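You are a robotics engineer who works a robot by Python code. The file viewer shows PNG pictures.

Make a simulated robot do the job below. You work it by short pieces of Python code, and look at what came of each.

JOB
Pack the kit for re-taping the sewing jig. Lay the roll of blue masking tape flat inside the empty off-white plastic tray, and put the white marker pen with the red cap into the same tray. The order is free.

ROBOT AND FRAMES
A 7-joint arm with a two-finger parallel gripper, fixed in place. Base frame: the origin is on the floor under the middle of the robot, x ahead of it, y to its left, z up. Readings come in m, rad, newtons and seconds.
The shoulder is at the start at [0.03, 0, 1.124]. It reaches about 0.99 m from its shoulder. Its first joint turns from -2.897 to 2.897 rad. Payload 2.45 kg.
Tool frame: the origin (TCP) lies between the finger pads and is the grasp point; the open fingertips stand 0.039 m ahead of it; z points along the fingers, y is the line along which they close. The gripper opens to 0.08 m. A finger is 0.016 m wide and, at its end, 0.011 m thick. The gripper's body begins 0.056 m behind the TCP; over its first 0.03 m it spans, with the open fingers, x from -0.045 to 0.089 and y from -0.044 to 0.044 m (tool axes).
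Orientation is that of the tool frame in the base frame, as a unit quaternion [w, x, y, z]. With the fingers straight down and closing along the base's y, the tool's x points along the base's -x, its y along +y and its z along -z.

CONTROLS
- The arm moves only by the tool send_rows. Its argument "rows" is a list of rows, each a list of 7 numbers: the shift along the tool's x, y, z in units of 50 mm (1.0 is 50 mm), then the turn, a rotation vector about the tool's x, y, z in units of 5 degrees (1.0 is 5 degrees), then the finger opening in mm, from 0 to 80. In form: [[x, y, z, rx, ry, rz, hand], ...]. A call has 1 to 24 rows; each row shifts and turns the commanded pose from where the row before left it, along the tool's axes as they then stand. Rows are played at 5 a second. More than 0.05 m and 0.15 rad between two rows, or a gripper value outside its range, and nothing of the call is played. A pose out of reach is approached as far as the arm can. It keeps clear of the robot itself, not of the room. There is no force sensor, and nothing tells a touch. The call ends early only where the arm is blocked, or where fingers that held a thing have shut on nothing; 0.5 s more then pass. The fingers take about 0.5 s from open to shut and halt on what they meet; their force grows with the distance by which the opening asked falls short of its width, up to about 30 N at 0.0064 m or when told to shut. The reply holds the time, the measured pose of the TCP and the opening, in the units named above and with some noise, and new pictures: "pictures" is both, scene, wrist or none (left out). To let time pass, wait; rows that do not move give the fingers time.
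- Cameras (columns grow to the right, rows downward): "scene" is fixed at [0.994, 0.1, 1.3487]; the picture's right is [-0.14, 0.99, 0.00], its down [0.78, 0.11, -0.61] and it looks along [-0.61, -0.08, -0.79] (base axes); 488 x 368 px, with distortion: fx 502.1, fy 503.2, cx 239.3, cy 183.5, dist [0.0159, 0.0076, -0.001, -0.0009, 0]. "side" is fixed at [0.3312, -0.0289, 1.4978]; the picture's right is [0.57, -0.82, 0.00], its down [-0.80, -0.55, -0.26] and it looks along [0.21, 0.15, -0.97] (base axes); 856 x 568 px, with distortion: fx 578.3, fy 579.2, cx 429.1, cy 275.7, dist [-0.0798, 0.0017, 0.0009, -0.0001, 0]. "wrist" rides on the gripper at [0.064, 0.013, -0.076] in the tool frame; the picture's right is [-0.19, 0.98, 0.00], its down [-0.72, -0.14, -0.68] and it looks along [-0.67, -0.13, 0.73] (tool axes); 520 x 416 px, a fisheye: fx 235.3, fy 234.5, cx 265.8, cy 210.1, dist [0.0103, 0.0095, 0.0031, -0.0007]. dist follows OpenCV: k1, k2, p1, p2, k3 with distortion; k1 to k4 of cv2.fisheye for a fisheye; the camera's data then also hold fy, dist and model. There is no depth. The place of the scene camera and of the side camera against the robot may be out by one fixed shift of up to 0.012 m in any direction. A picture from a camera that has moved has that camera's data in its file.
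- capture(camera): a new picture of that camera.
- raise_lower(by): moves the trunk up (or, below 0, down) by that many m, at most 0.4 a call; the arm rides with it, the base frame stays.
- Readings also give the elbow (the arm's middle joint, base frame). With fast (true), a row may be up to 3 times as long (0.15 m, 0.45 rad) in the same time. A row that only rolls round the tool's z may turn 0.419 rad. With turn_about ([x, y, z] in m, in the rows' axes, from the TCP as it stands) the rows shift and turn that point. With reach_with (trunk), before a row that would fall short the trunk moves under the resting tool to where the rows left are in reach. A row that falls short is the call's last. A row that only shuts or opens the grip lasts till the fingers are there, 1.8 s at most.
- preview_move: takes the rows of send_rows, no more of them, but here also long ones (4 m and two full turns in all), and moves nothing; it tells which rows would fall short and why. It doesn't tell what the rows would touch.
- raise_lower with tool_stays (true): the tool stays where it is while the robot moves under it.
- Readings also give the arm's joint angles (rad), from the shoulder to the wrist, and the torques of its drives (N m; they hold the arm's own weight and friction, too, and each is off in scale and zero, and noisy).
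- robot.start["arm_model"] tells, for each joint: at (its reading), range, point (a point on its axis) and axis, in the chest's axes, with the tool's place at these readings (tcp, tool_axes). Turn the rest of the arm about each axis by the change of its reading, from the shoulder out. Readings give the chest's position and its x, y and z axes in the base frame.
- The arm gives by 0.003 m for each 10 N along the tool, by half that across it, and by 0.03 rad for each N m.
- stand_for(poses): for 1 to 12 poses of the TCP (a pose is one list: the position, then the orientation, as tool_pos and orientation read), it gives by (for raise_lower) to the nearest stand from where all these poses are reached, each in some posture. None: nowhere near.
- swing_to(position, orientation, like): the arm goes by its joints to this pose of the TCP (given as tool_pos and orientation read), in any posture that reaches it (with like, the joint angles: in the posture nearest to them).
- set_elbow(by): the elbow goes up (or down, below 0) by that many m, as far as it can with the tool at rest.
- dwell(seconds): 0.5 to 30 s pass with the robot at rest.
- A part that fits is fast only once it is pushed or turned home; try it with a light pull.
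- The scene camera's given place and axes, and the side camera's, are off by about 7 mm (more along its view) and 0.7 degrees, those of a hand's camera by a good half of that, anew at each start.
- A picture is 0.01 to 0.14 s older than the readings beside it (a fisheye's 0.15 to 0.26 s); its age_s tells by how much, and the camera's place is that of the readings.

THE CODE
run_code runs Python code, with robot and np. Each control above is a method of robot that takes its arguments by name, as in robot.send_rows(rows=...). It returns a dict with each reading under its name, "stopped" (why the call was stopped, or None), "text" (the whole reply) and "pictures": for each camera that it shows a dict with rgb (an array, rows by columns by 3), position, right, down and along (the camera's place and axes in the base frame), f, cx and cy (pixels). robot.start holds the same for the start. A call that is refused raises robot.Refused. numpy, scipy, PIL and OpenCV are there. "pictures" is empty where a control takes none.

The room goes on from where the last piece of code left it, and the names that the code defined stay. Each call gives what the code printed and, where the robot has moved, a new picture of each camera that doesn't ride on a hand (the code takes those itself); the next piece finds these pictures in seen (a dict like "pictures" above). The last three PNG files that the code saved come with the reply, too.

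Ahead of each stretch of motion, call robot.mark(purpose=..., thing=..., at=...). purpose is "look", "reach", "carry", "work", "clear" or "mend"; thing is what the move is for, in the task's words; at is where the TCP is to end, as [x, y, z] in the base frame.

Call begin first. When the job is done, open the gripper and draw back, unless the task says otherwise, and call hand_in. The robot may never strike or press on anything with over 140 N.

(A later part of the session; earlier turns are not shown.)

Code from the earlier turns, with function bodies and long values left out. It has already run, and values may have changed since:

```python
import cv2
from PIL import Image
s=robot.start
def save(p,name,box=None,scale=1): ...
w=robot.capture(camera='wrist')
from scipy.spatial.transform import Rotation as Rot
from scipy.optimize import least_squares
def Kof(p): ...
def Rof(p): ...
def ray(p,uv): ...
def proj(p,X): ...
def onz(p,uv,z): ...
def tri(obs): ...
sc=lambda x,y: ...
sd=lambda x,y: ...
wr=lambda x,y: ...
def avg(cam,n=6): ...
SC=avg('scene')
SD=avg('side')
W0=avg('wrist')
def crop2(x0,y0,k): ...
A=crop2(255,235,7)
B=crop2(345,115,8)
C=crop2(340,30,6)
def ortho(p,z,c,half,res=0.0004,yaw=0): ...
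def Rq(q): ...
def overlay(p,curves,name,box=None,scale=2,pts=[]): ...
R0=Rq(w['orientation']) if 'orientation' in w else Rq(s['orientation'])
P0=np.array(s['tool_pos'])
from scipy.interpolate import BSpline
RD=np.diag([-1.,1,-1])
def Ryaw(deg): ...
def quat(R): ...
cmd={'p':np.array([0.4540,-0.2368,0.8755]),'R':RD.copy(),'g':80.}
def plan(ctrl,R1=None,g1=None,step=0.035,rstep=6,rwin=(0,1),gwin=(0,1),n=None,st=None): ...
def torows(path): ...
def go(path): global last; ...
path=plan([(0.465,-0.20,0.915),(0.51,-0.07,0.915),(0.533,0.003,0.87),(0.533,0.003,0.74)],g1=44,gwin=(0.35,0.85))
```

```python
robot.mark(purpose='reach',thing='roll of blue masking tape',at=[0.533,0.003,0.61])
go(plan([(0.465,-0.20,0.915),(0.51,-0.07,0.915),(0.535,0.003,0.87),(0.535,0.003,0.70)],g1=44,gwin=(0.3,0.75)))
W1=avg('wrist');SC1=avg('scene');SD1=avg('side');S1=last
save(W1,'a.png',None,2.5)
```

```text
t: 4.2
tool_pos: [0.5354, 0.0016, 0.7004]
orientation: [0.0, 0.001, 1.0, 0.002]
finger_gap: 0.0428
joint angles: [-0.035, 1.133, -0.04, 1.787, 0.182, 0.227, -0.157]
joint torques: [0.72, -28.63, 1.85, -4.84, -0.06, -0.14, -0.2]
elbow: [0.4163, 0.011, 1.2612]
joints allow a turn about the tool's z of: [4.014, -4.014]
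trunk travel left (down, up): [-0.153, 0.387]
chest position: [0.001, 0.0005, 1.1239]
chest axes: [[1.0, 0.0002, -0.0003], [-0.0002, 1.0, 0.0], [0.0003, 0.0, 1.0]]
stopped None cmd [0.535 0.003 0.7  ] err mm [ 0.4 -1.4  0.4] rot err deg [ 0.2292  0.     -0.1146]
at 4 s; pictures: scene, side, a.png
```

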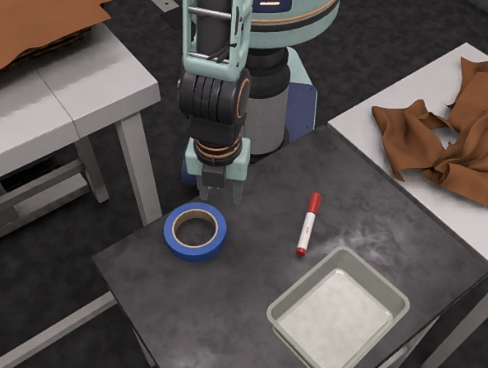

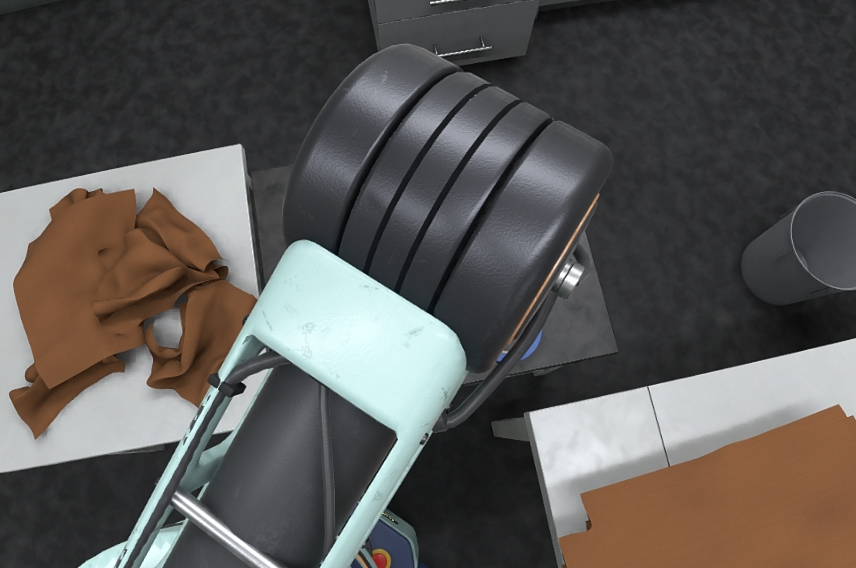

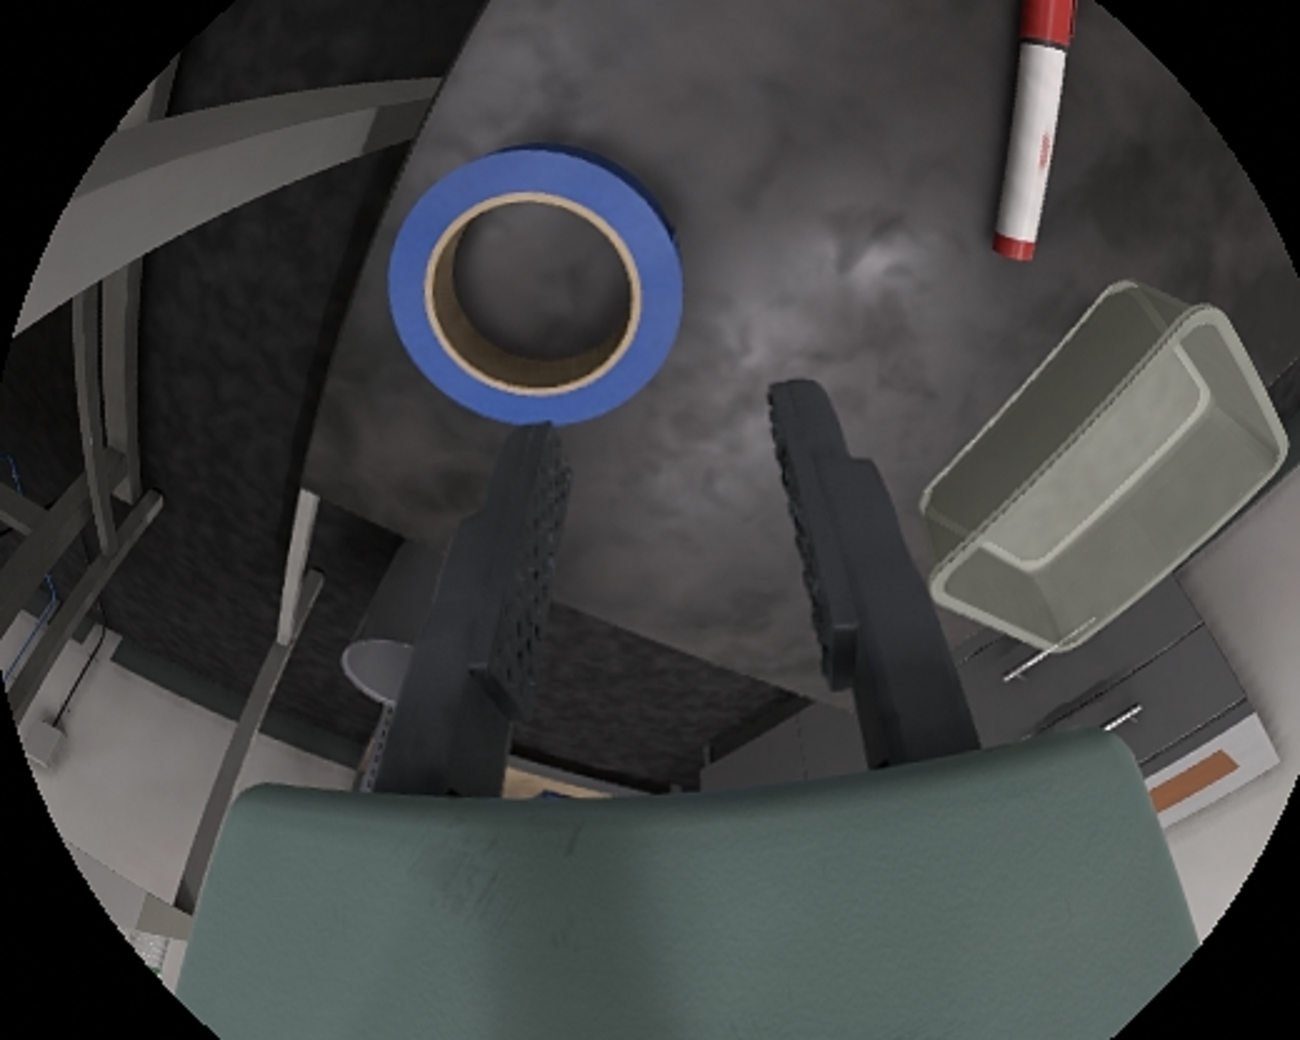

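```python
save(W1,'a.png',(360,85,520,270),6)
P1=np.array(S1['tool_pos']);R1=Rq(S1['orientation'])
overlay(W1,[],'b.png',(170,135,380,300),6,[P1+R1@[a,b,z] for a in(-.008,.008) for b in(-.0214,.0214) for z in (0.039,0)])
overlay(SC1,[],'c.png',(170,130,270,230),10,[P1+R1@[a,b,z] for a in(-.008,.008) for b in(-.0214,.0214) for z in (0.039,0)])
print(R1.T@(W1['position']-P1), R1.T@Rof(W1), R0.T@Rof(W0))
```

```text
[ 0.0647  0.0123 -0.0772] [[-0.1918 -0.7193 -0.6677]
 [ 0.9814 -0.1406 -0.1305]
 [-0.     -0.6804  0.7329]] [[-0.193  -0.7185 -0.6682]
 [ 0.9812 -0.1413 -0.1314]
 [-0.     -0.681   0.7323]]
at 4 s; pictures: a.png, b.png, c.png
```

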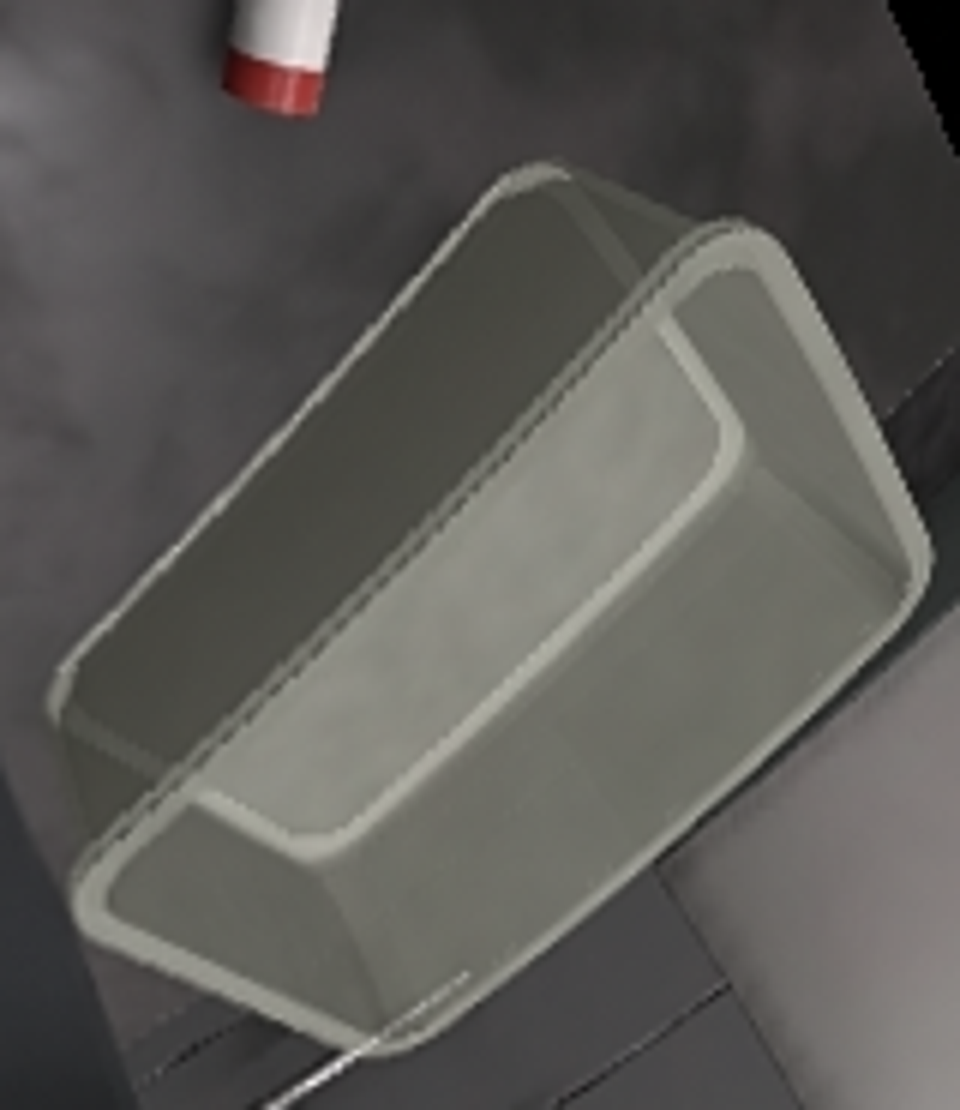

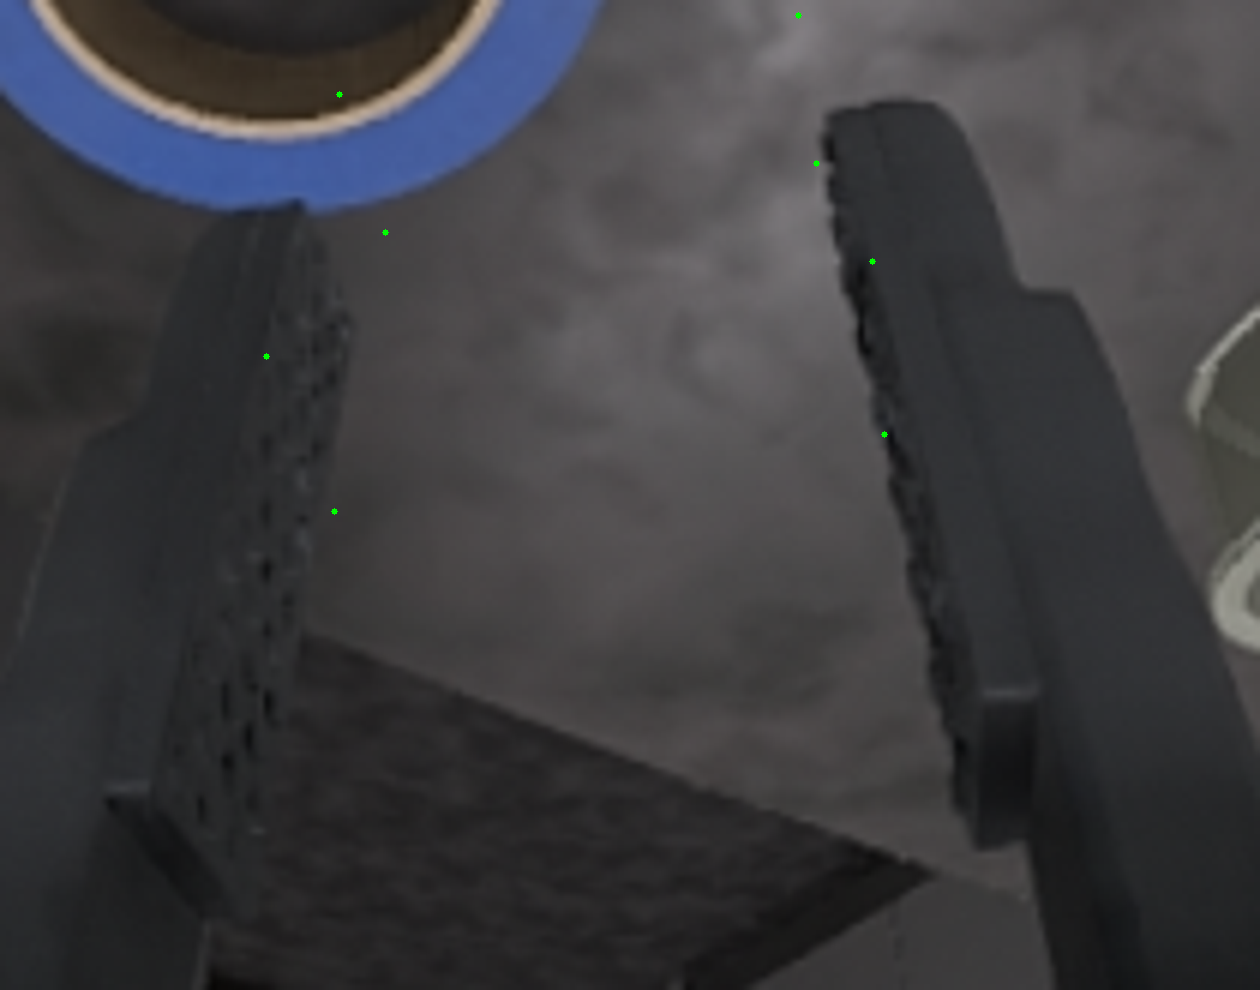

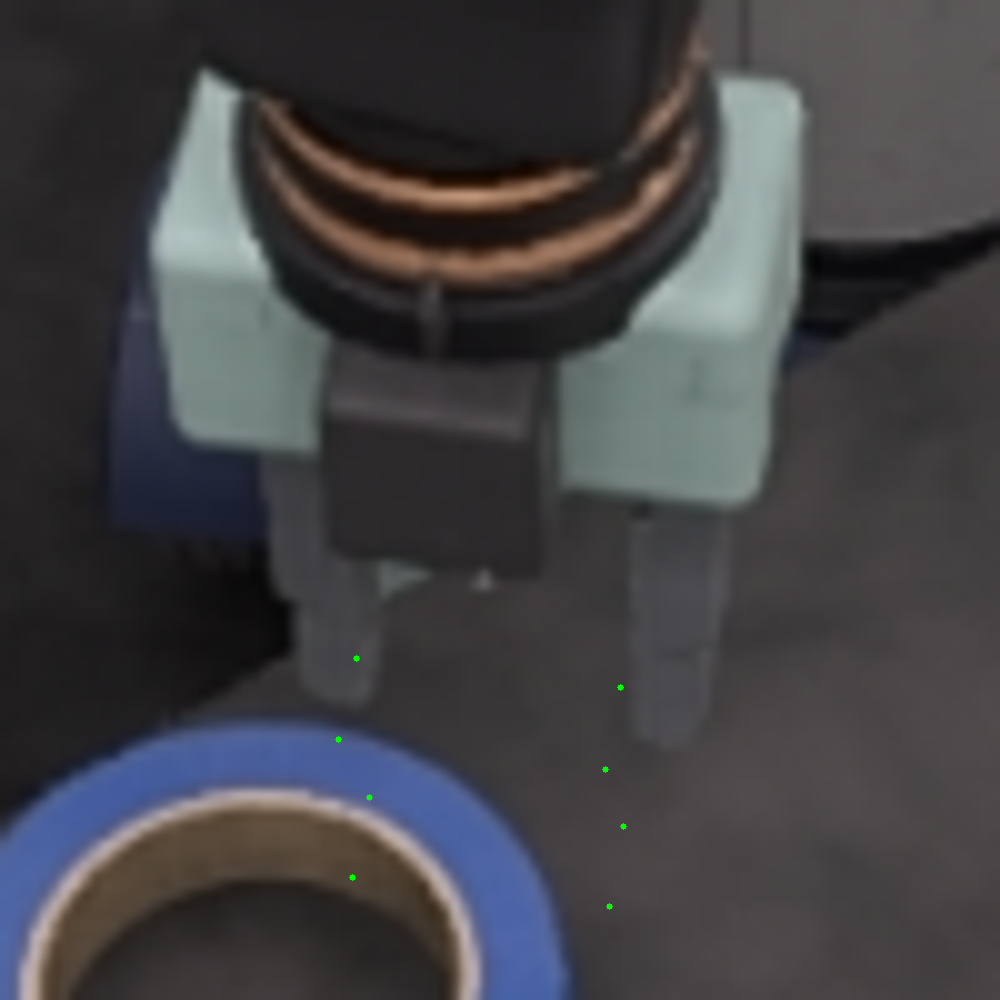

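```python
from scipy.ndimage import map_coordinates, gaussian_filter1d
Fw0=crop2(100,120,3.5);Fw1=crop2(170,135,6);T1=crop2(360,85,6);F1=crop2(0,0,2.5);Tsc=crop2(155,190,12);Tsd=crop2(462,283,11)
CAMT=np.array([0.0645,0.0127,-0.0767]); CAMR=R1.T@Rof(W1)
views={'SC':SC,'SD':SD,'W0':W0,'W1':W1}
par=dict(sh=np.zeros(3),scp=np.zeros(3),scr=np.zeros(3),sdp=np.zeros(3),sdr=np.zeros(3),wp=np.zeros(3),wr=np.zeros(3),
 zt=np.array([0.56]),tape=np.array([0.53,-0.045,0.055,0.0385,0.024]),
 tray=np.array([0.654,0.21,np.radians(-38.5),0.06]),rimo=np.array([0.093,0.0735,0.018]),rimw=np.array([0.007]),flo=np.array([0.084,0.064,0.012]))
prior=dict(sh=0.006,scp=0.005,scr=0.008,sdp=0.005,sdr=0.008,wp=0.0025,wr=0.005)
def cam(n,P):
    p=dict(views[n]);R=Rof(p)
    if n[0]=='W':
        p['position']=p['position']+R@P['wp']+P['e'+n][:3]*0.0007;R=Rot.from_rotvec(P['e'+n][3:]*0.002).as_matrix()@R@Rot.from_rotvec(P['wr']).as_matrix()
    else:
        k=n[:2].lower();p['position']=p['position']+P['sh']+P[k+'p'];R=R@Rot.from_rotvec(P[k+'r']).as_matrix()
    p['right'],p['down'],p['along']=R.T;return p
def addview(n,p):
    views[n]=p
    if n[0]=='W': par['e'+n]=np.zeros(6);prior['e'+n]=1.
addview('W0',W0);addview('W1',W1)
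def rr(X,t,a,b,r):
    d=X[:,:2]-t[:2];c,s_=np.cos(t[2]),np.sin(t[2]);q=np.abs(np.c_[d@[c,s_],d@[-s_,c]])-[a-r,b-r]
    return np.linalg.norm(np.maximum(q,0),axis=1)+np.minimum(q.max(1),0)-r
def rrc(t,a,b,r,z,n=12):
    pts=[]
    for i,(sx,sy) in enumerate([(1,1),(-1,1),(-1,-1),(1,-1)]):
        for an in np.linspace(0,np.pi/2,n)+i*np.pi/2: pts.append([sx*(a-r)+r*np.cos(an),sy*(b-r)+r*np.sin(an)])
    pts=np.array(pts+[pts[0]]);L=np.r_[0,np.cumsum(np.linalg.norm(np.diff(pts,axis=0),axis=1))];l=np.linspace(0,L[-1],200)
    pts=np.c_[np.interp(l,L,pts[:,0]),np.interp(l,L,pts[:,1])];c,s_=np.cos(t[2]),np.sin(t[2])
    return np.c_[pts@np.array([[c,s_],[-s_,c]])+t[:2],np.full(len(pts),z)]
def circ(c,r,z,n=73):
    a=np.linspace(0,2*np.pi,n);return np.c_[c[0]+r*np.cos(a),c[1]+r*np.sin(a),np.full(n,z)]
def shape(name,P):
    zt=P['zt'][0];T=P['tape'];t=P['tray'];cd=lambda r:(lambda X:np.linalg.norm(X[:,:2]-T[:2],axis=1)-r)
    if name=='to':return zt+T[4],cd(T[2])
    if name=='tr':return zt+T[4],cd(T[3])
    if name=='tob':return zt,cd(T[2])
    if name=='tib':return zt,cd(T[3]-0.0015)
    if name=='ro':return zt+t[3],lambda X:rr(X,t,*P['rimo'])
    if name=='ri':return zt+t[3],lambda X:rr(X,t,*(P['rimo']-P['rimw']))
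    if name=='fl':return zt+0.003,lambda X:rr(X,t,*P['flo'])
curves=[
('SC','to',Tsc([(108,470),(490,143),(860,450),(470,785),(215,240),(760,245),(770,670),(200,690)])),
('SC','tr',Tsc([(217,470),(490,236),(743,450),(475,683),(290,310),(670,300),(675,605),(290,615)])),
('SC','tob',Tsc([(480,868),(330,840),(650,838)])),('SC','tib',Tsc([(490,336),(360,372),(620,362)])),
('SD','to',Tsd([(113,490),(495,110),(880,495),(500,876)])),('SD','tr',Tsd([(229,490),(495,223),(765,492),(500,760)])),
('W0','to',C([(417,440),(240,641),(370,575),(400,365),(165,630)])),('W0','tr',C([(370,450),(240,595),(330,550),(358,400)])),
('W1','to',F1([(389,285),(535,149),(683,290),(600,416),(470,408)])),('W1','tr',F1([(429,290),(530,196),(637,292),(538,391)])),('W1','tib',F1([(545,360),(454,272)])),
('SD','ro',B([(200,238),(500,161),(800,80),(975,195),(1090,530),(95,400),(220,810),(150,580),(108,282),(925,92),(1097,665),(255,885)])),
('SD','ri',B([(200,275),(500,196),(800,115),(945,210),(1065,560),(130,400),(180,570),(500,815),(850,718),(138,308),(905,118)])),
('SD','fl',B([(260,395),(500,327),(770,254),(915,325),(1010,610),(180,520),(255,780),(186,428),(875,260),(500,903),(900,792)])),
('SC','ro',A([(150,457),(350,276),(530,114),(700,118),(880,270),(1030,400),(1040,570),(880,736),(720,902),(82,545),(615,76),(1084,485)])),
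('SC','ri',A([(160,487),(350,314),(540,142),(690,148),(860,294),(1010,422),(1010,560),(115,550),(615,103),(1050,490),(250,706),(420,884)])),
('SC','fl',A([(200,545),(360,402),(520,260),(660,272),(800,400),(920,510),(585,232),(200,755),(330,898)])),
('W1','ro',T1([(800,275),(860,400),(915,512),(880,657),(700,830),(500,992),(300,1030),(150,966),(934,560),(385,1055)])),
('W1','ri',T1([(780,310),(840,430),(895,535),(160,936),(300,1002),(745,268),(107,900),(600,376),(400,592),(250,740)])),
('W1','fl',T1([(690,332),(730,395),(700,523),(550,675),(400,817),(250,840),(315,860),(745,440),(450,237),(280,432),(110,613)])),
('W0','ro',C([(965,590),(1020,700),(990,815),(880,930),(790,1018),(700,1022),(640,955),(1034,745),(742,1046)])),
('W0','fl',C([(910,635),(890,735),(800,830),(730,908),(924,675),(688,936),(760,572),(680,665),(600,757)])),
]
scn=lambda x,y:np.array(sc(x,y));sdn=lambda x,y:np.array(sd(x,y))
def fromortho(x,y):
    U=(x-449.5)*0.0002;V=-(y-449.5)*0.0002;a=np.radians(-8.7)
    return proj(SD,[0.475+np.cos(a)*U-np.sin(a)*V,0.156+np.sin(a)*U+np.cos(a)*V,0.58])
points={ # name: (height over the table or None, observations)
'mband':(0.0095,[('SC',scn(694,310)),('SD',fromortho(351,443)),('W0',C((777,243))),('W1',F1((1043,44)))]),
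'mplug':(0.009,[('SC',A((328,103))),('SD',fromortho(744,436)),('W0',C((719,463))),('W1',T1((280,58)))]),
'mend':(0.009,[('SC',A((322,125))),('SD',fromortho(787,436)),('W0',C((714,485))),('W1',T1((270,100)))]),
'mcap':(0.01,[('SD',fromortho(111,446)),('W0',C((810,102))),('SC',scn(709,256))]),
'tc':(0.,[('SC',scn(37,440)),('SD',sdn(1152,1006)),('W1',F1((301,487)))]),
'tc2':(0.,[('SD',sdn(891,73))]),
'bc':(None,[('SC',crop2(0,0,7)((1103,574))),('SD',np.array((525,412.5))),('W0',C((530,208)))]),
'bs':(None,[('SC',crop2(0,0,7)((510,838))),('SD',np.array((649,386))),('W0',Fw0((701,276)))]),
}
for k,(h,o) in points.items():
    par['p'+k]=tri([(views[n],uv) for n,uv in o])[0] if len(o)>1 else onz(views[o[0][0]],o[0][1],0.56)
fingers=[(0.0796,[(-1,1,0,Fw0((328,155))),(-1,-1,0,Fw0((360,220))),(-1,1,1,Fw0((207,438))),(-1,-1,1,Fw0((270,510))),(1,1,0,Fw0((836,68))),(1,1,1,Fw0((980,337))),(1,-1,1,Fw0((952,432)))]),
(0.0428,[(-1,1,0,Fw1((303,202))),(-1,-1,0,Fw1((353,320))),(-1,1,1,Fw1((150,790))),(-1,-1,1,Fw1((250,912))),(1,1,0,Fw1((828,115))),(1,1,1,Fw1((983,695))),(1,-1,1,Fw1((975,845)))])]
par['fz']=np.array([0.039,0.024]);par['fs']=np.array([0.0065,0.008,0.055,0.001])
def pack(P):return np.concatenate([P[k] for k in par])
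def unpack(x):
    P={};i=0
    for k in par:P[k]=x[i:i+len(par[k])];i+=len(par[k])
    return P
def resid(x,verbose=False):
    P=unpack(x);cs={n:cam(n,P) for n in views};r=[]
    for k,sg in prior.items():r.append(P[k]/sg)
    for n,sn,uv in curves:
        z,f=shape(sn,P);m=len(uv);d=f(onz(cs[n],np.r_[uv,uv+[.3,0],uv+[0,.3]],z));e=d[:m]/(np.hypot(d[m:2*m]-d[:m],d[2*m:]-d[:m])/.3)
        r.append(e/0.5)
        if verbose:print(n,sn,np.round(e,1))
    for k,(h,o) in points.items():
        X=P['p'+k]
        if h is not None:r.append([(X[2]-P['zt'][0]-h)/0.0007])
        for n,uv in o:
            e=proj(cs[n],X)-uv;r.append(e/0.7)
            if verbose:print(k,n,np.round(e,1))
    c=dict(W0);c['position']=CAMT+CAMR@P['wp'];c['right'],c['down'],c['along']=(CAMR@Rot.from_rotvec(P['wr']).as_matrix()).T
    fs=P['fs'];r.append([(P['fz'][0]-0.039)/0.001,(fs[1]-0.008)/0.0005,fs[3]/0.001])
    for i,(g,o) in enumerate(fingers):
        e=np.array([proj(c,[sx*fs[top],sy*(g/2+fs[3]),P['fz'][i]-top*fs[2]])-uv for sy,sx,top,uv in o]);r.append(e.ravel()/1.2)
        if verbose:print('fing',np.round(e.ravel(),1))
    return np.concatenate(r)
def solve(verbose=True):
    res=least_squares(resid,pack(par),loss='soft_l1',f_scale=2,x_scale='jac');P=unpack(res.x);sd_=unpack(np.sqrt(np.diag(np.linalg.pinv(res.jac.T@res.jac))))
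    resid(res.x,verbose);par.update(P)
    for k in P:print(k,P[k],'+-',sd_[k])
solve()
```

```text
SC to [-0.2  0.2  0.3 -0.   0.7 -0.4  0.8  0. ]
SC tr [ 0.1 -0.  -0.1 -0.   0.3 -0.3  0.2 -0.4]
SC tob [-0.2 -0.3  0.4]
SC tib [-0.1  0.2 -0.2]
SD to [-0.2  0.1 -0.2 -0.1]
SD tr [-0.2  0.  -0.2  0.1]
W0 to [-0.1 -0.2 -0.1  0.6  0.2]
W0 tr [ 0.   0.2 -0.4  0.4]
W1 to [-0.1 -0.1 -0.3  0.3 -0.1]
W1 tr [ 0.1  0.1  0.  -0.1]
W1 tib [ 0.2 -0.1]
SD ro [ 0.4 -0.2 -0.1  0.2 -0.2  0.3 -0.4 -0.   0.3  0.2 -0.2  0.5]
SD ri [-0.1 -0.5 -0.5  0.3  0.1  0.6  0.5 -0.8 -0.6 -0.6  0.2]
SD fl [-0.3 -0.  -0.1 -0.2 -0.6 -0.3 -0.2  0.5 -0.1 -0.2  0.1]
SC ro [-1.1 -0.4  0.1  0.2  0.3  0.1 -0.2 -0.3 -0.3  0.2  0.  -0.3]
SC ri [-0.6  0.1  0.6 -0.2 -0.1 -0.   0.9  0.3 -0.  -0.3 -0.2  0.1]
SC fl [ 0.1  0.  -0.1  0.6  0.2 -0.2  0.6  0.2  0.9]
W1 ro [ 0.1 -0.8 -0.5  0.9  1.3  0.7 -0.3  0.2  0.4 -0.2]
W1 ri [ 0.4 -0.5 -0.1 -0.3 -0.2 -0.  -0.3  1.   0.6  0.4]
W1 fl [ 0.1 -0.1  0.1  0.2  0.6 -0.2 -0.7 -0.3 -0.3 -0.3 -0. ]
W0 ro [-0.3 -0.   0.5  0.6  0.6  0.6 -0.   0.2  0.1]
W0 fl [ 0.2 -0.2 -0.4  0.4 -0.2 -0.2  0.7  0.5  0.1]
mband SC [-0.5  0.4]
mband SD [-0.3  0.3]
mband W0 [-0.  -0.1]
mband W1 [0.2 0.1]
mplug SC [-0.2  0.1]
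mplug SD [-0.4  0.1]
mplug W0 [-0.  -0.1]
mplug W1 [-0.1  0.2]
mend SC [-0.4  0.6]
mend SD [-0.8  0.4]
mend W0 [-0.2 -0.3]
mend W1 [0.1 0.3]
mcap SD [-0.  -0.3]
mcap W0 [-0.3  0.5]
mcap SC [ 0.  -1.2]
tc SC [-0.4  0.1]
tc SD [0.2 0.2]
tc W1 [ 0.7 -0.6]
tc2 SD [ 0. -0.]
bc SC [0.7 0. ]
bc SD [ 1.9 -0.8]
bc W0 [ 0.1 -0.8]
bs SC [-0.3  0.2]
bs SD [-1.7  0.2]
bs W0 [-0.3  0.6]
fing [ 1.  -0.2 -0.1 -0.3  0.4 -0.6 -0.4  0.5 -0.2  0.1 -1.1  0.1  1.2  0.3]
fing [ 0.8 -0.1 -0.   0.6 -0.3 -0.9 -0.5  0.5  0.4 -0.2 -0.2 -0.  -0.   0.1]
sh [ 0.0028 -0.0016 -0.0093] +- [0.0037 0.0037 0.0046]
scp [-0.0015  0.0019 -0.0001] +- [0.0039 0.0038 0.0038]
scr [-0.0138 -0.006  -0.0115] +- [0.004  0.0036 0.0031]
sdp [ 0.0036 -0.0031 -0.0058] +- [0.0039 0.0039 0.004 ]
sdr [-0.0037  0.0008  0.014 ] +- [0.0034 0.0035 0.0035]
wp [ 0.0008 -0.0022  0.    ] +- [0.0003 0.0008 0.0016]
wr [ 0.0023 -0.0077 -0.0016] +- [0.0025 0.0028 0.0024]
zt [0.5469] +- [0.0021]
tape [ 0.5329 -0.0488  0.056   0.0392  0.0254] +- [0.0012 0.0008 0.0003 0.0002 0.0006]
tray [ 0.6621  0.2062 -0.691   0.0589] +- [0.0017 0.0015 0.0042 0.0005]
rimo [0.094  0.0749 0.0213] +- [0.0005 0.0004 0.0007]
rimw [0.0073] +- [0.0002]
flo [0.0844 0.065  0.0202] +- [0.0005 0.0004 0.0014]
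eW0 [-0.1007 -0.4815  0.0511 -0.822  -0.2153  0.2503] +- [0.9191 0.9809 0.9361 0.8641 0.8634 0.8278]
eW1 [ 0.0474  0.5148  0.0917 -0.028   0.6071 -0.4474] +- [0.9156 0.9833 0.9402 0.8115 0.9092 0.8549]
pmband [0.4609 0.1559 0.5565] +- [0.0014 0.0014 0.0022]
pmplug [0.5395 0.1446 0.556 ] +- [0.0014 0.0014 0.0022]
pmend [0.5472 0.1433 0.5562] +- [0.0015 0.0014 0.0022]
pmcap [0.4141 0.1635 0.5567] +- [0.0016 0.0016 0.0022]
ptc [ 0.6048 -0.2221  0.5474] +- [0.0016 0.0015 0.0022]
ptc2 [0.911  0.0827 0.5469] +- [0.0029 0.0022 0.0023]
pbc [ 0.4131 -0.1169  0.7996] +- [0.0011 0.001  0.002 ]
pbs [ 0.5156 -0.2204  0.8021] +- [0.0014 0.0009 0.002 ]
fz [0.0386 0.0273] +- [0.001 0.001]
fs [0.0068 0.0076 0.0602 0.0012] +- [0.0004 0.0002 0.0009 0.0004]
at 4 s; pictures: none, as the robot has not moved
```

```python
robot.mark(purpose='reach',thing='roll of blue masking tape',at=[0.533,-0.002,0.576])
go(plan([(0.533,-0.001,0.66),(0.533,-0.001,0.62),(0.533,-0.001,0.5755)],g1=35,gwin=(0,0.5),step=0.025))
W2=avg('wrist');SC2=avg('scene');S2=last
addview('W2',W2);c=cam('W2',par);T=par['tape'];zt=par['zt'][0]
overlay(c,[circ(T,T[2],zt+T[4]),circ(T,T[3],zt+T[4])],'a.png',None,2.5)
save(W2,'b.png',(90,80,370,300),4.5)
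```

```text
t: 6.2
tool_pos: [0.5354, 0.0008, 0.5746]
orientation: [0.0, 0.001, 1.0, 0.001]
finger_gap: 0.0354
joint angles: [-0.019, 1.428, -0.024, 1.555, 0.176, 0.161, -0.157]
joint torques: [2.53, -28.08, 1.43, -3.63, -0.2, -0.1, -0.16]
elbow: [0.435, 0.0078, 1.141]
joints allow a turn about the tool's z of: [4.014, -4.014]
trunk travel left (down, up): [-0.153, 0.387]
chest position: [0.0011, 0.0006, 1.124]
chest axes: [[1.0, -0.0002, -0.0004], [0.0002, 1.0, -0.0001], [0.0004, 0.0001, 1.0]]
stopped None cmd [ 0.533  -0.001   0.5755] err mm [ 2.4  1.8 -0.9] rot err deg [ 0.1146  0.     -0.1146]
at 6 s; pictures: scene, side, a.png, b.png
```

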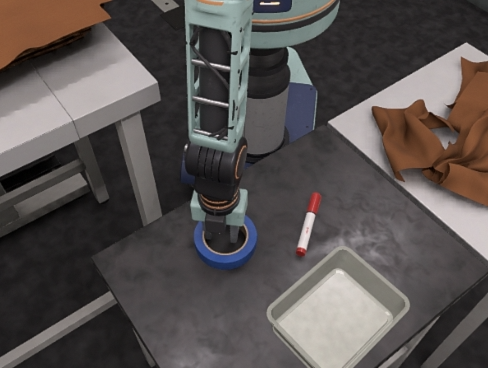

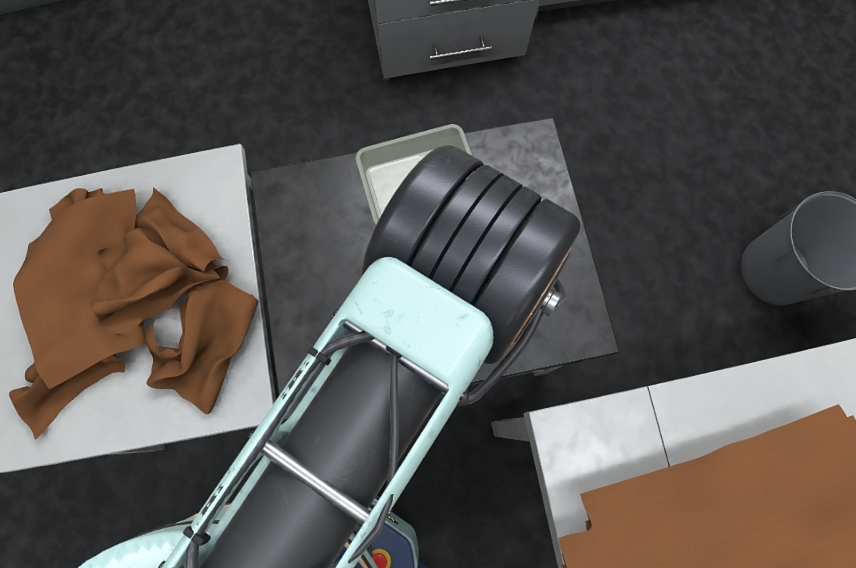

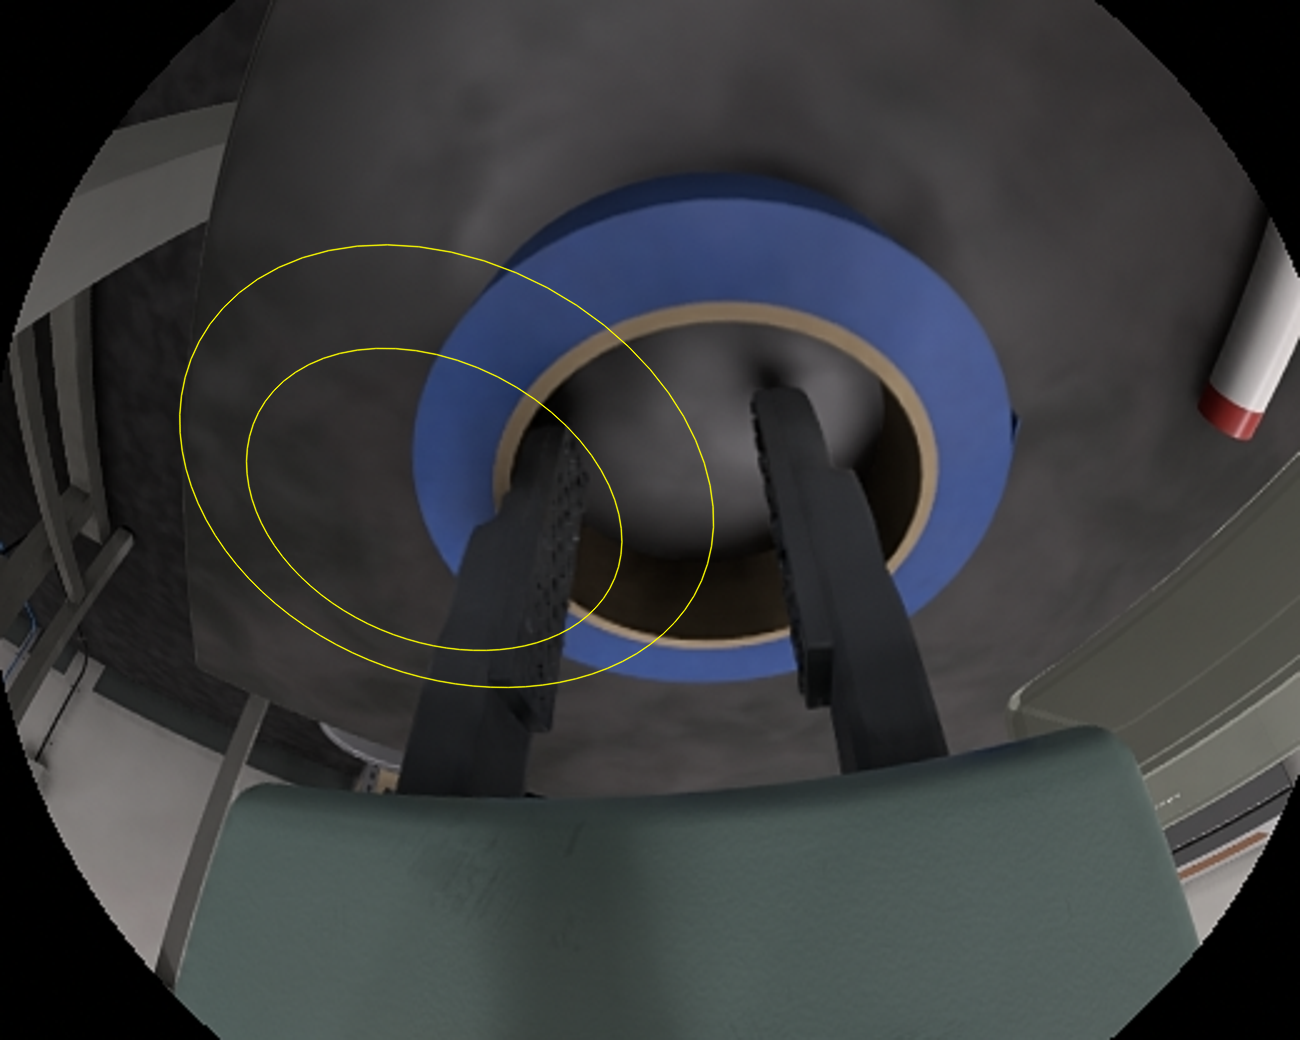

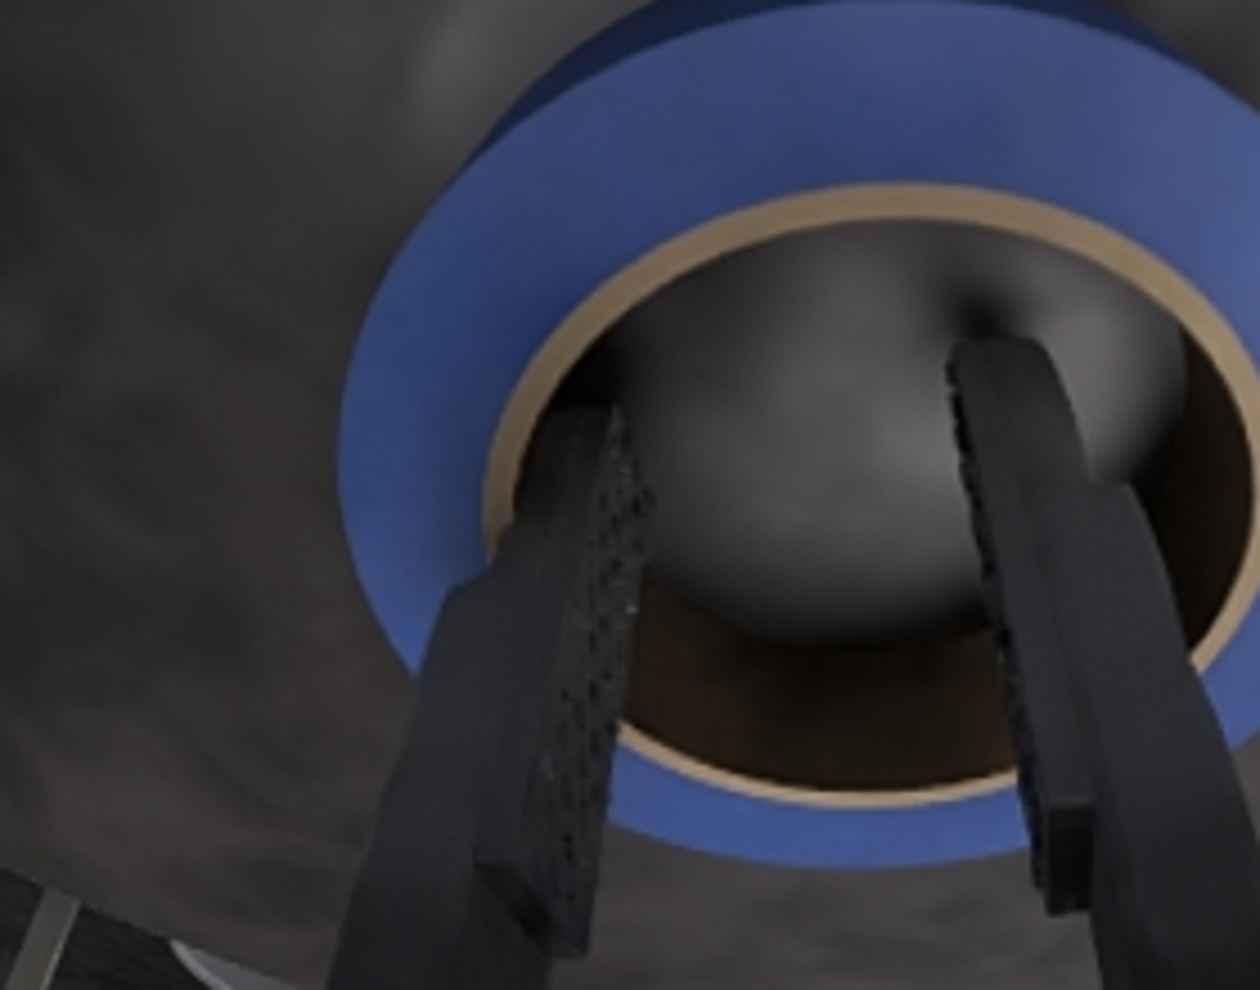

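```python
F2=crop2(90,80,4.5)
def fitcirc(X):
    r=least_squares(lambda q:np.linalg.norm(X[:,:2]-q[:2],axis=1)-q[2],[*X[:,:2].mean(0),0.05]);return r.x,np.round(r.fun*1000,1)
o2=F1([(413,460),(720,198),(1011,440),(710,682),(500,280),(900,244),(960,563),(440,550)])
r2=np.r_[F1([(503,478),(725,311),(929,462),(705,644)]),F2([(620,287),(1130,262),(680,762)])]
print(fitcirc(onz(c,o2,zt+T[4])),fitcirc(onz(c,r2,zt+T[4])))
_shape=shape
def shape(name,P):
    if name[-1]=='2':
        Q=dict(P);Q['tape']=np.r_[P['tape2'],P['tape'][2:]];return _shape(name[:-1],Q)
    return _shape(name,P)
par['tape2']=fitcirc(onz(c,o2,zt+T[4]))[0][:2]
curves+=[('W2','to2',o2),('W2','tr2',r2),('W2','tob2',F1([(710,172),(620,188),(810,190)])),('W2','tib2',F2([(840,650),(730,628),(950,640),(1186,380)]))]
points['mplug'][1].append(('W2',F1((1236,399))));points['tc'][1].append(('W2',F1((196,663))))
fingers.append((0.0354,[(-1,1,0,F2((615,403))),(-1,-1,0,F2((655,497))),(-1,1,1,F2((512,860))),(-1,-1,1,F2((585,953))),(1,1,0,F2((952,348))),(1,1,1,F2((1055,808))),(1,-1,1,F2((1050,913)))]))
par['fz']=np.r_[par['fz'],0.025]
solve(False)
d=np.abs(SC2['rgb'].astype(int)-SC['rgb']).clip(0,85)*3
save(d.astype(np.uint8),'a.png',None,2)
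c=cam('W2',par);T=par['tape'];zt=par['zt'][0];t=par['tray']
cv=lambda:[circ(par['tape2'],T[2],zt+T[4]),circ(par['tape2'],T[3],zt+T[4]),rrc(t,*par['flo'],zt+.003),rrc(t,*par['rimo'],zt+t[3]),[par['pmcap'],par['pmend']]]
overlay(c,cv(),'b.png',None,2)
cs_=cam('SC',par);cs_['rgb']=SC2['rgb'];overlay(cs_,cv(),'c.png',(150,160,430,368),4)
```

```text
(array([0.5402, 0.0076, 0.055 ]), array([ 0. , -0. ,  0.3,  0.4, -0.3,  0.4, -0.8, -0.1])) (array([0.5404, 0.0078, 0.0389]), array([-0.2, -0.1,  0. ,  0. ,  0.3, -0.1,  0. ]))
sh [ 0.0033 -0.0018 -0.0088] +- [0.0037 0.0036 0.0044]
scp [-0.0012  0.0016 -0.0001] +- [0.0038 0.0038 0.0038]
scr [-0.014  -0.0057 -0.0108] +- [0.004  0.0035 0.0029]
sdp [ 0.0036 -0.0029 -0.0055] +- [0.0039 0.0039 0.0039]
sdr [-0.004   0.001   0.0153] +- [0.0033 0.0035 0.0034]
wp [ 0.0007 -0.0022 -0.0001] +- [0.0003 0.0008 0.0015]
wr [ 0.0023 -0.0075 -0.0016] +- [0.0021 0.0027 0.0023]
zt [0.5466] +- [0.0017]
tape [ 0.5333 -0.0491  0.056   0.0394  0.025 ] +- [0.001  0.0007 0.0003 0.0002 0.0003]
tray [ 0.6628  0.206  -0.6921  0.0589] +- [0.0015 0.0013 0.0041 0.0004]
rimo [0.0941 0.0749 0.0213] +- [0.0004 0.0004 0.0007]
rimw [0.0073] +- [0.0002]
flo [0.0845 0.0651 0.0203] +- [0.0004 0.0004 0.0014]
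eW0 [-0.0205 -0.8752 -0.0551 -1.0537 -0.3168 -0.1941] +- [0.9056 1.0131 0.934  0.848  0.8509 0.8218]
eW1 [ 0.5063  0.3827 -0.3195 -0.1227  0.4967 -1.1486] +- [0.8215 0.8737 0.7686 0.7778 0.8622 0.8893]
pmband [0.4613 0.1558 0.5561] +- [0.0013 0.0012 0.0018]
pmplug [0.5405 0.1443 0.5558] +- [0.0012 0.0011 0.0018]
pmend [0.5477 0.1431 0.5558] +- [0.0013 0.0012 0.0018]
pmcap [0.4145 0.1634 0.5563] +- [0.0015 0.0014 0.0019]
ptc [ 0.6046 -0.223   0.5468] +- [0.0014 0.0013 0.0018]
ptc2 [0.9118 0.082  0.5466] +- [0.0026 0.002  0.0019]
pbc [ 0.4132 -0.1172  0.7994] +- [0.001  0.001  0.0019]
pbs [ 0.5157 -0.2209  0.802 ] +- [0.0013 0.0009 0.0019]
fz [0.0386 0.0273 0.0249] +- [0.001 0.001 0.001]
fs [0.0069 0.0075 0.0603 0.0012] +- [0.0003 0.0002 0.0008 0.0003]
eW2 [-0.5516  0.4726  0.5254  0.1887  0.2527  1.0347] +- [0.8673 0.9275 0.8547 0.863  0.9119 1.0404]
tape2 [0.541  0.0082] +- [0.001  0.0007]
at 6 s; pictures: a.png, b.png, c.png
```

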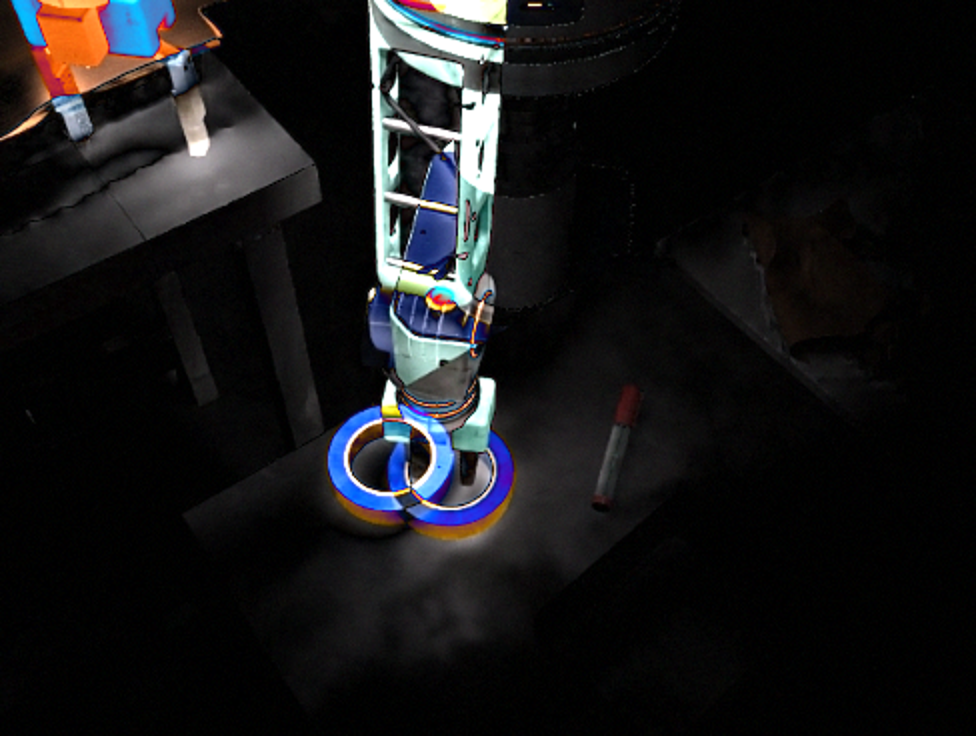

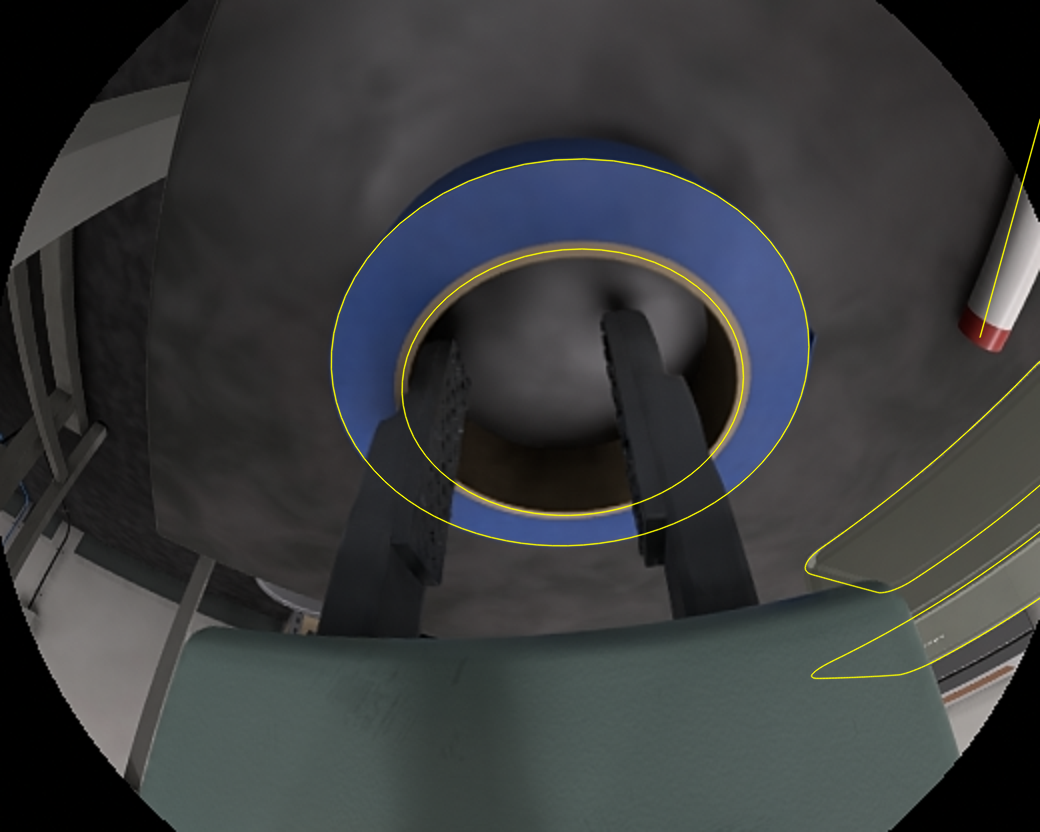

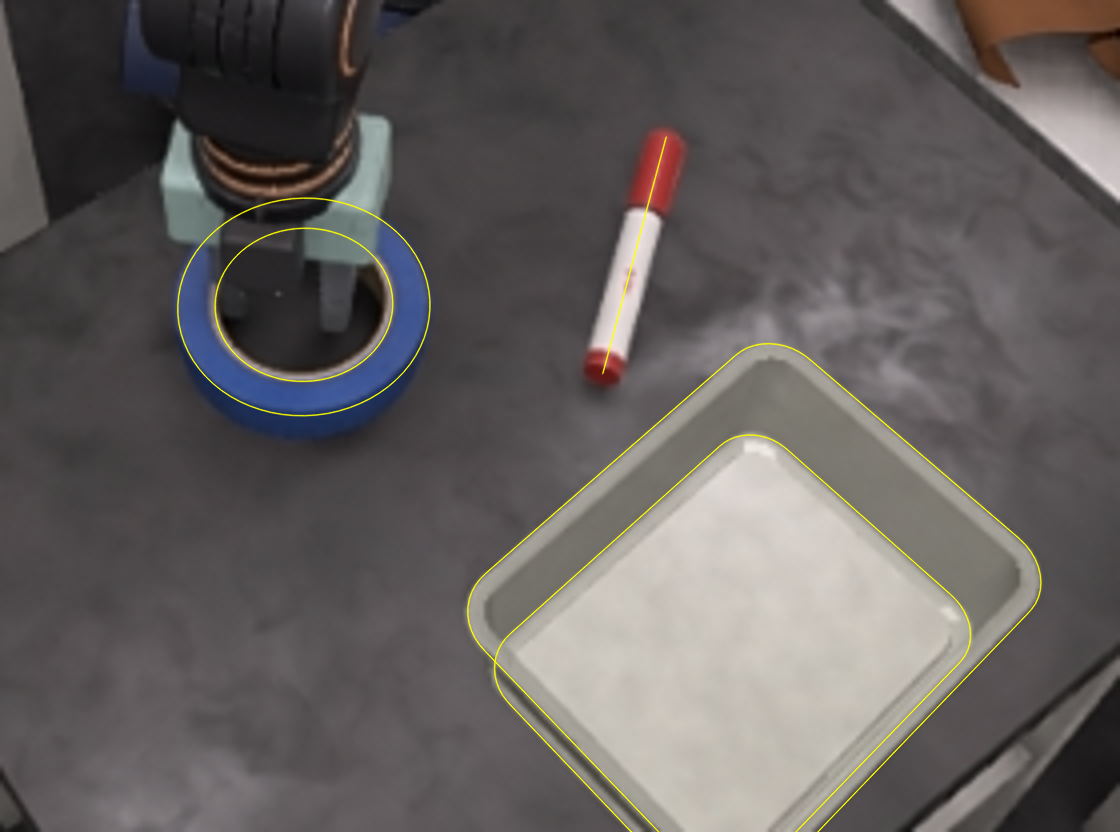

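```python
robot.mark(purpose='mend',thing='roll of blue masking tape',at=[0.541,0.055,0.576])
p_=plan([(0.535,0.003,0.605),(0.535,0.004,0.626),(0.540,0.055,0.630),(0.540,0.0555,0.608)],step=0.018)
for q in p_:print(q['p'])
go(p_)
def wcam(p):
    p=dict(p);R=Rof(p);p['position']=p['position']+R@par['wp'];p['right'],p['down'],p['along']=(R@Rot.from_rotvec(par['wr']).as_matrix()).T;return p
def scam(p):
    q=cam('SC',par);q['rgb']=p['rgb'];return q
W3=avg('wrist');S3=last
overlay(wcam(W3),cv(),'a.png',None,2.5)
```

```text
[ 0.5333 -0.0004  0.5803]
[0.5342 0.0017 0.5947]
[0.5351 0.0058 0.6112]
[0.5364 0.0181 0.6225]
[0.538  0.0346 0.6259]
[0.5395 0.0504 0.6209]
[0.54   0.0552 0.6115]
[0.54   0.0555 0.608 ]
t: 8.6
tool_pos: [0.5403, 0.0575, 0.6074]
orientation: [-0.001, 0.001, 1.0, 0.001]
finger_gap: 0.0354
joint angles: [-0.14, 1.356, -0.037, 1.602, 0.216, 0.188, -0.079]
joint torques: [0.46, -27.79, 1.5, -4.61, -0.03, -0.16, -0.23]
elbow: [0.4321, 0.0556, 1.1695]
joints allow a turn about the tool's z of: [3.84, -4.014]
trunk travel left (down, up): [-0.153, 0.387]
chest position: [0.0011, 0.0007, 1.1239]
chest axes: [[1.0, -0.0002, -0.0003], [0.0002, 1.0, -0.0001], [0.0003, 0.0001, 1.0]]
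stopped None cmd [0.54   0.0555 0.608 ] err mm [ 0.3  2.  -0.6] rot err deg [ 0.1146  0.1146 -0.1146]
at 9 s; pictures: scene, side, a.png
```

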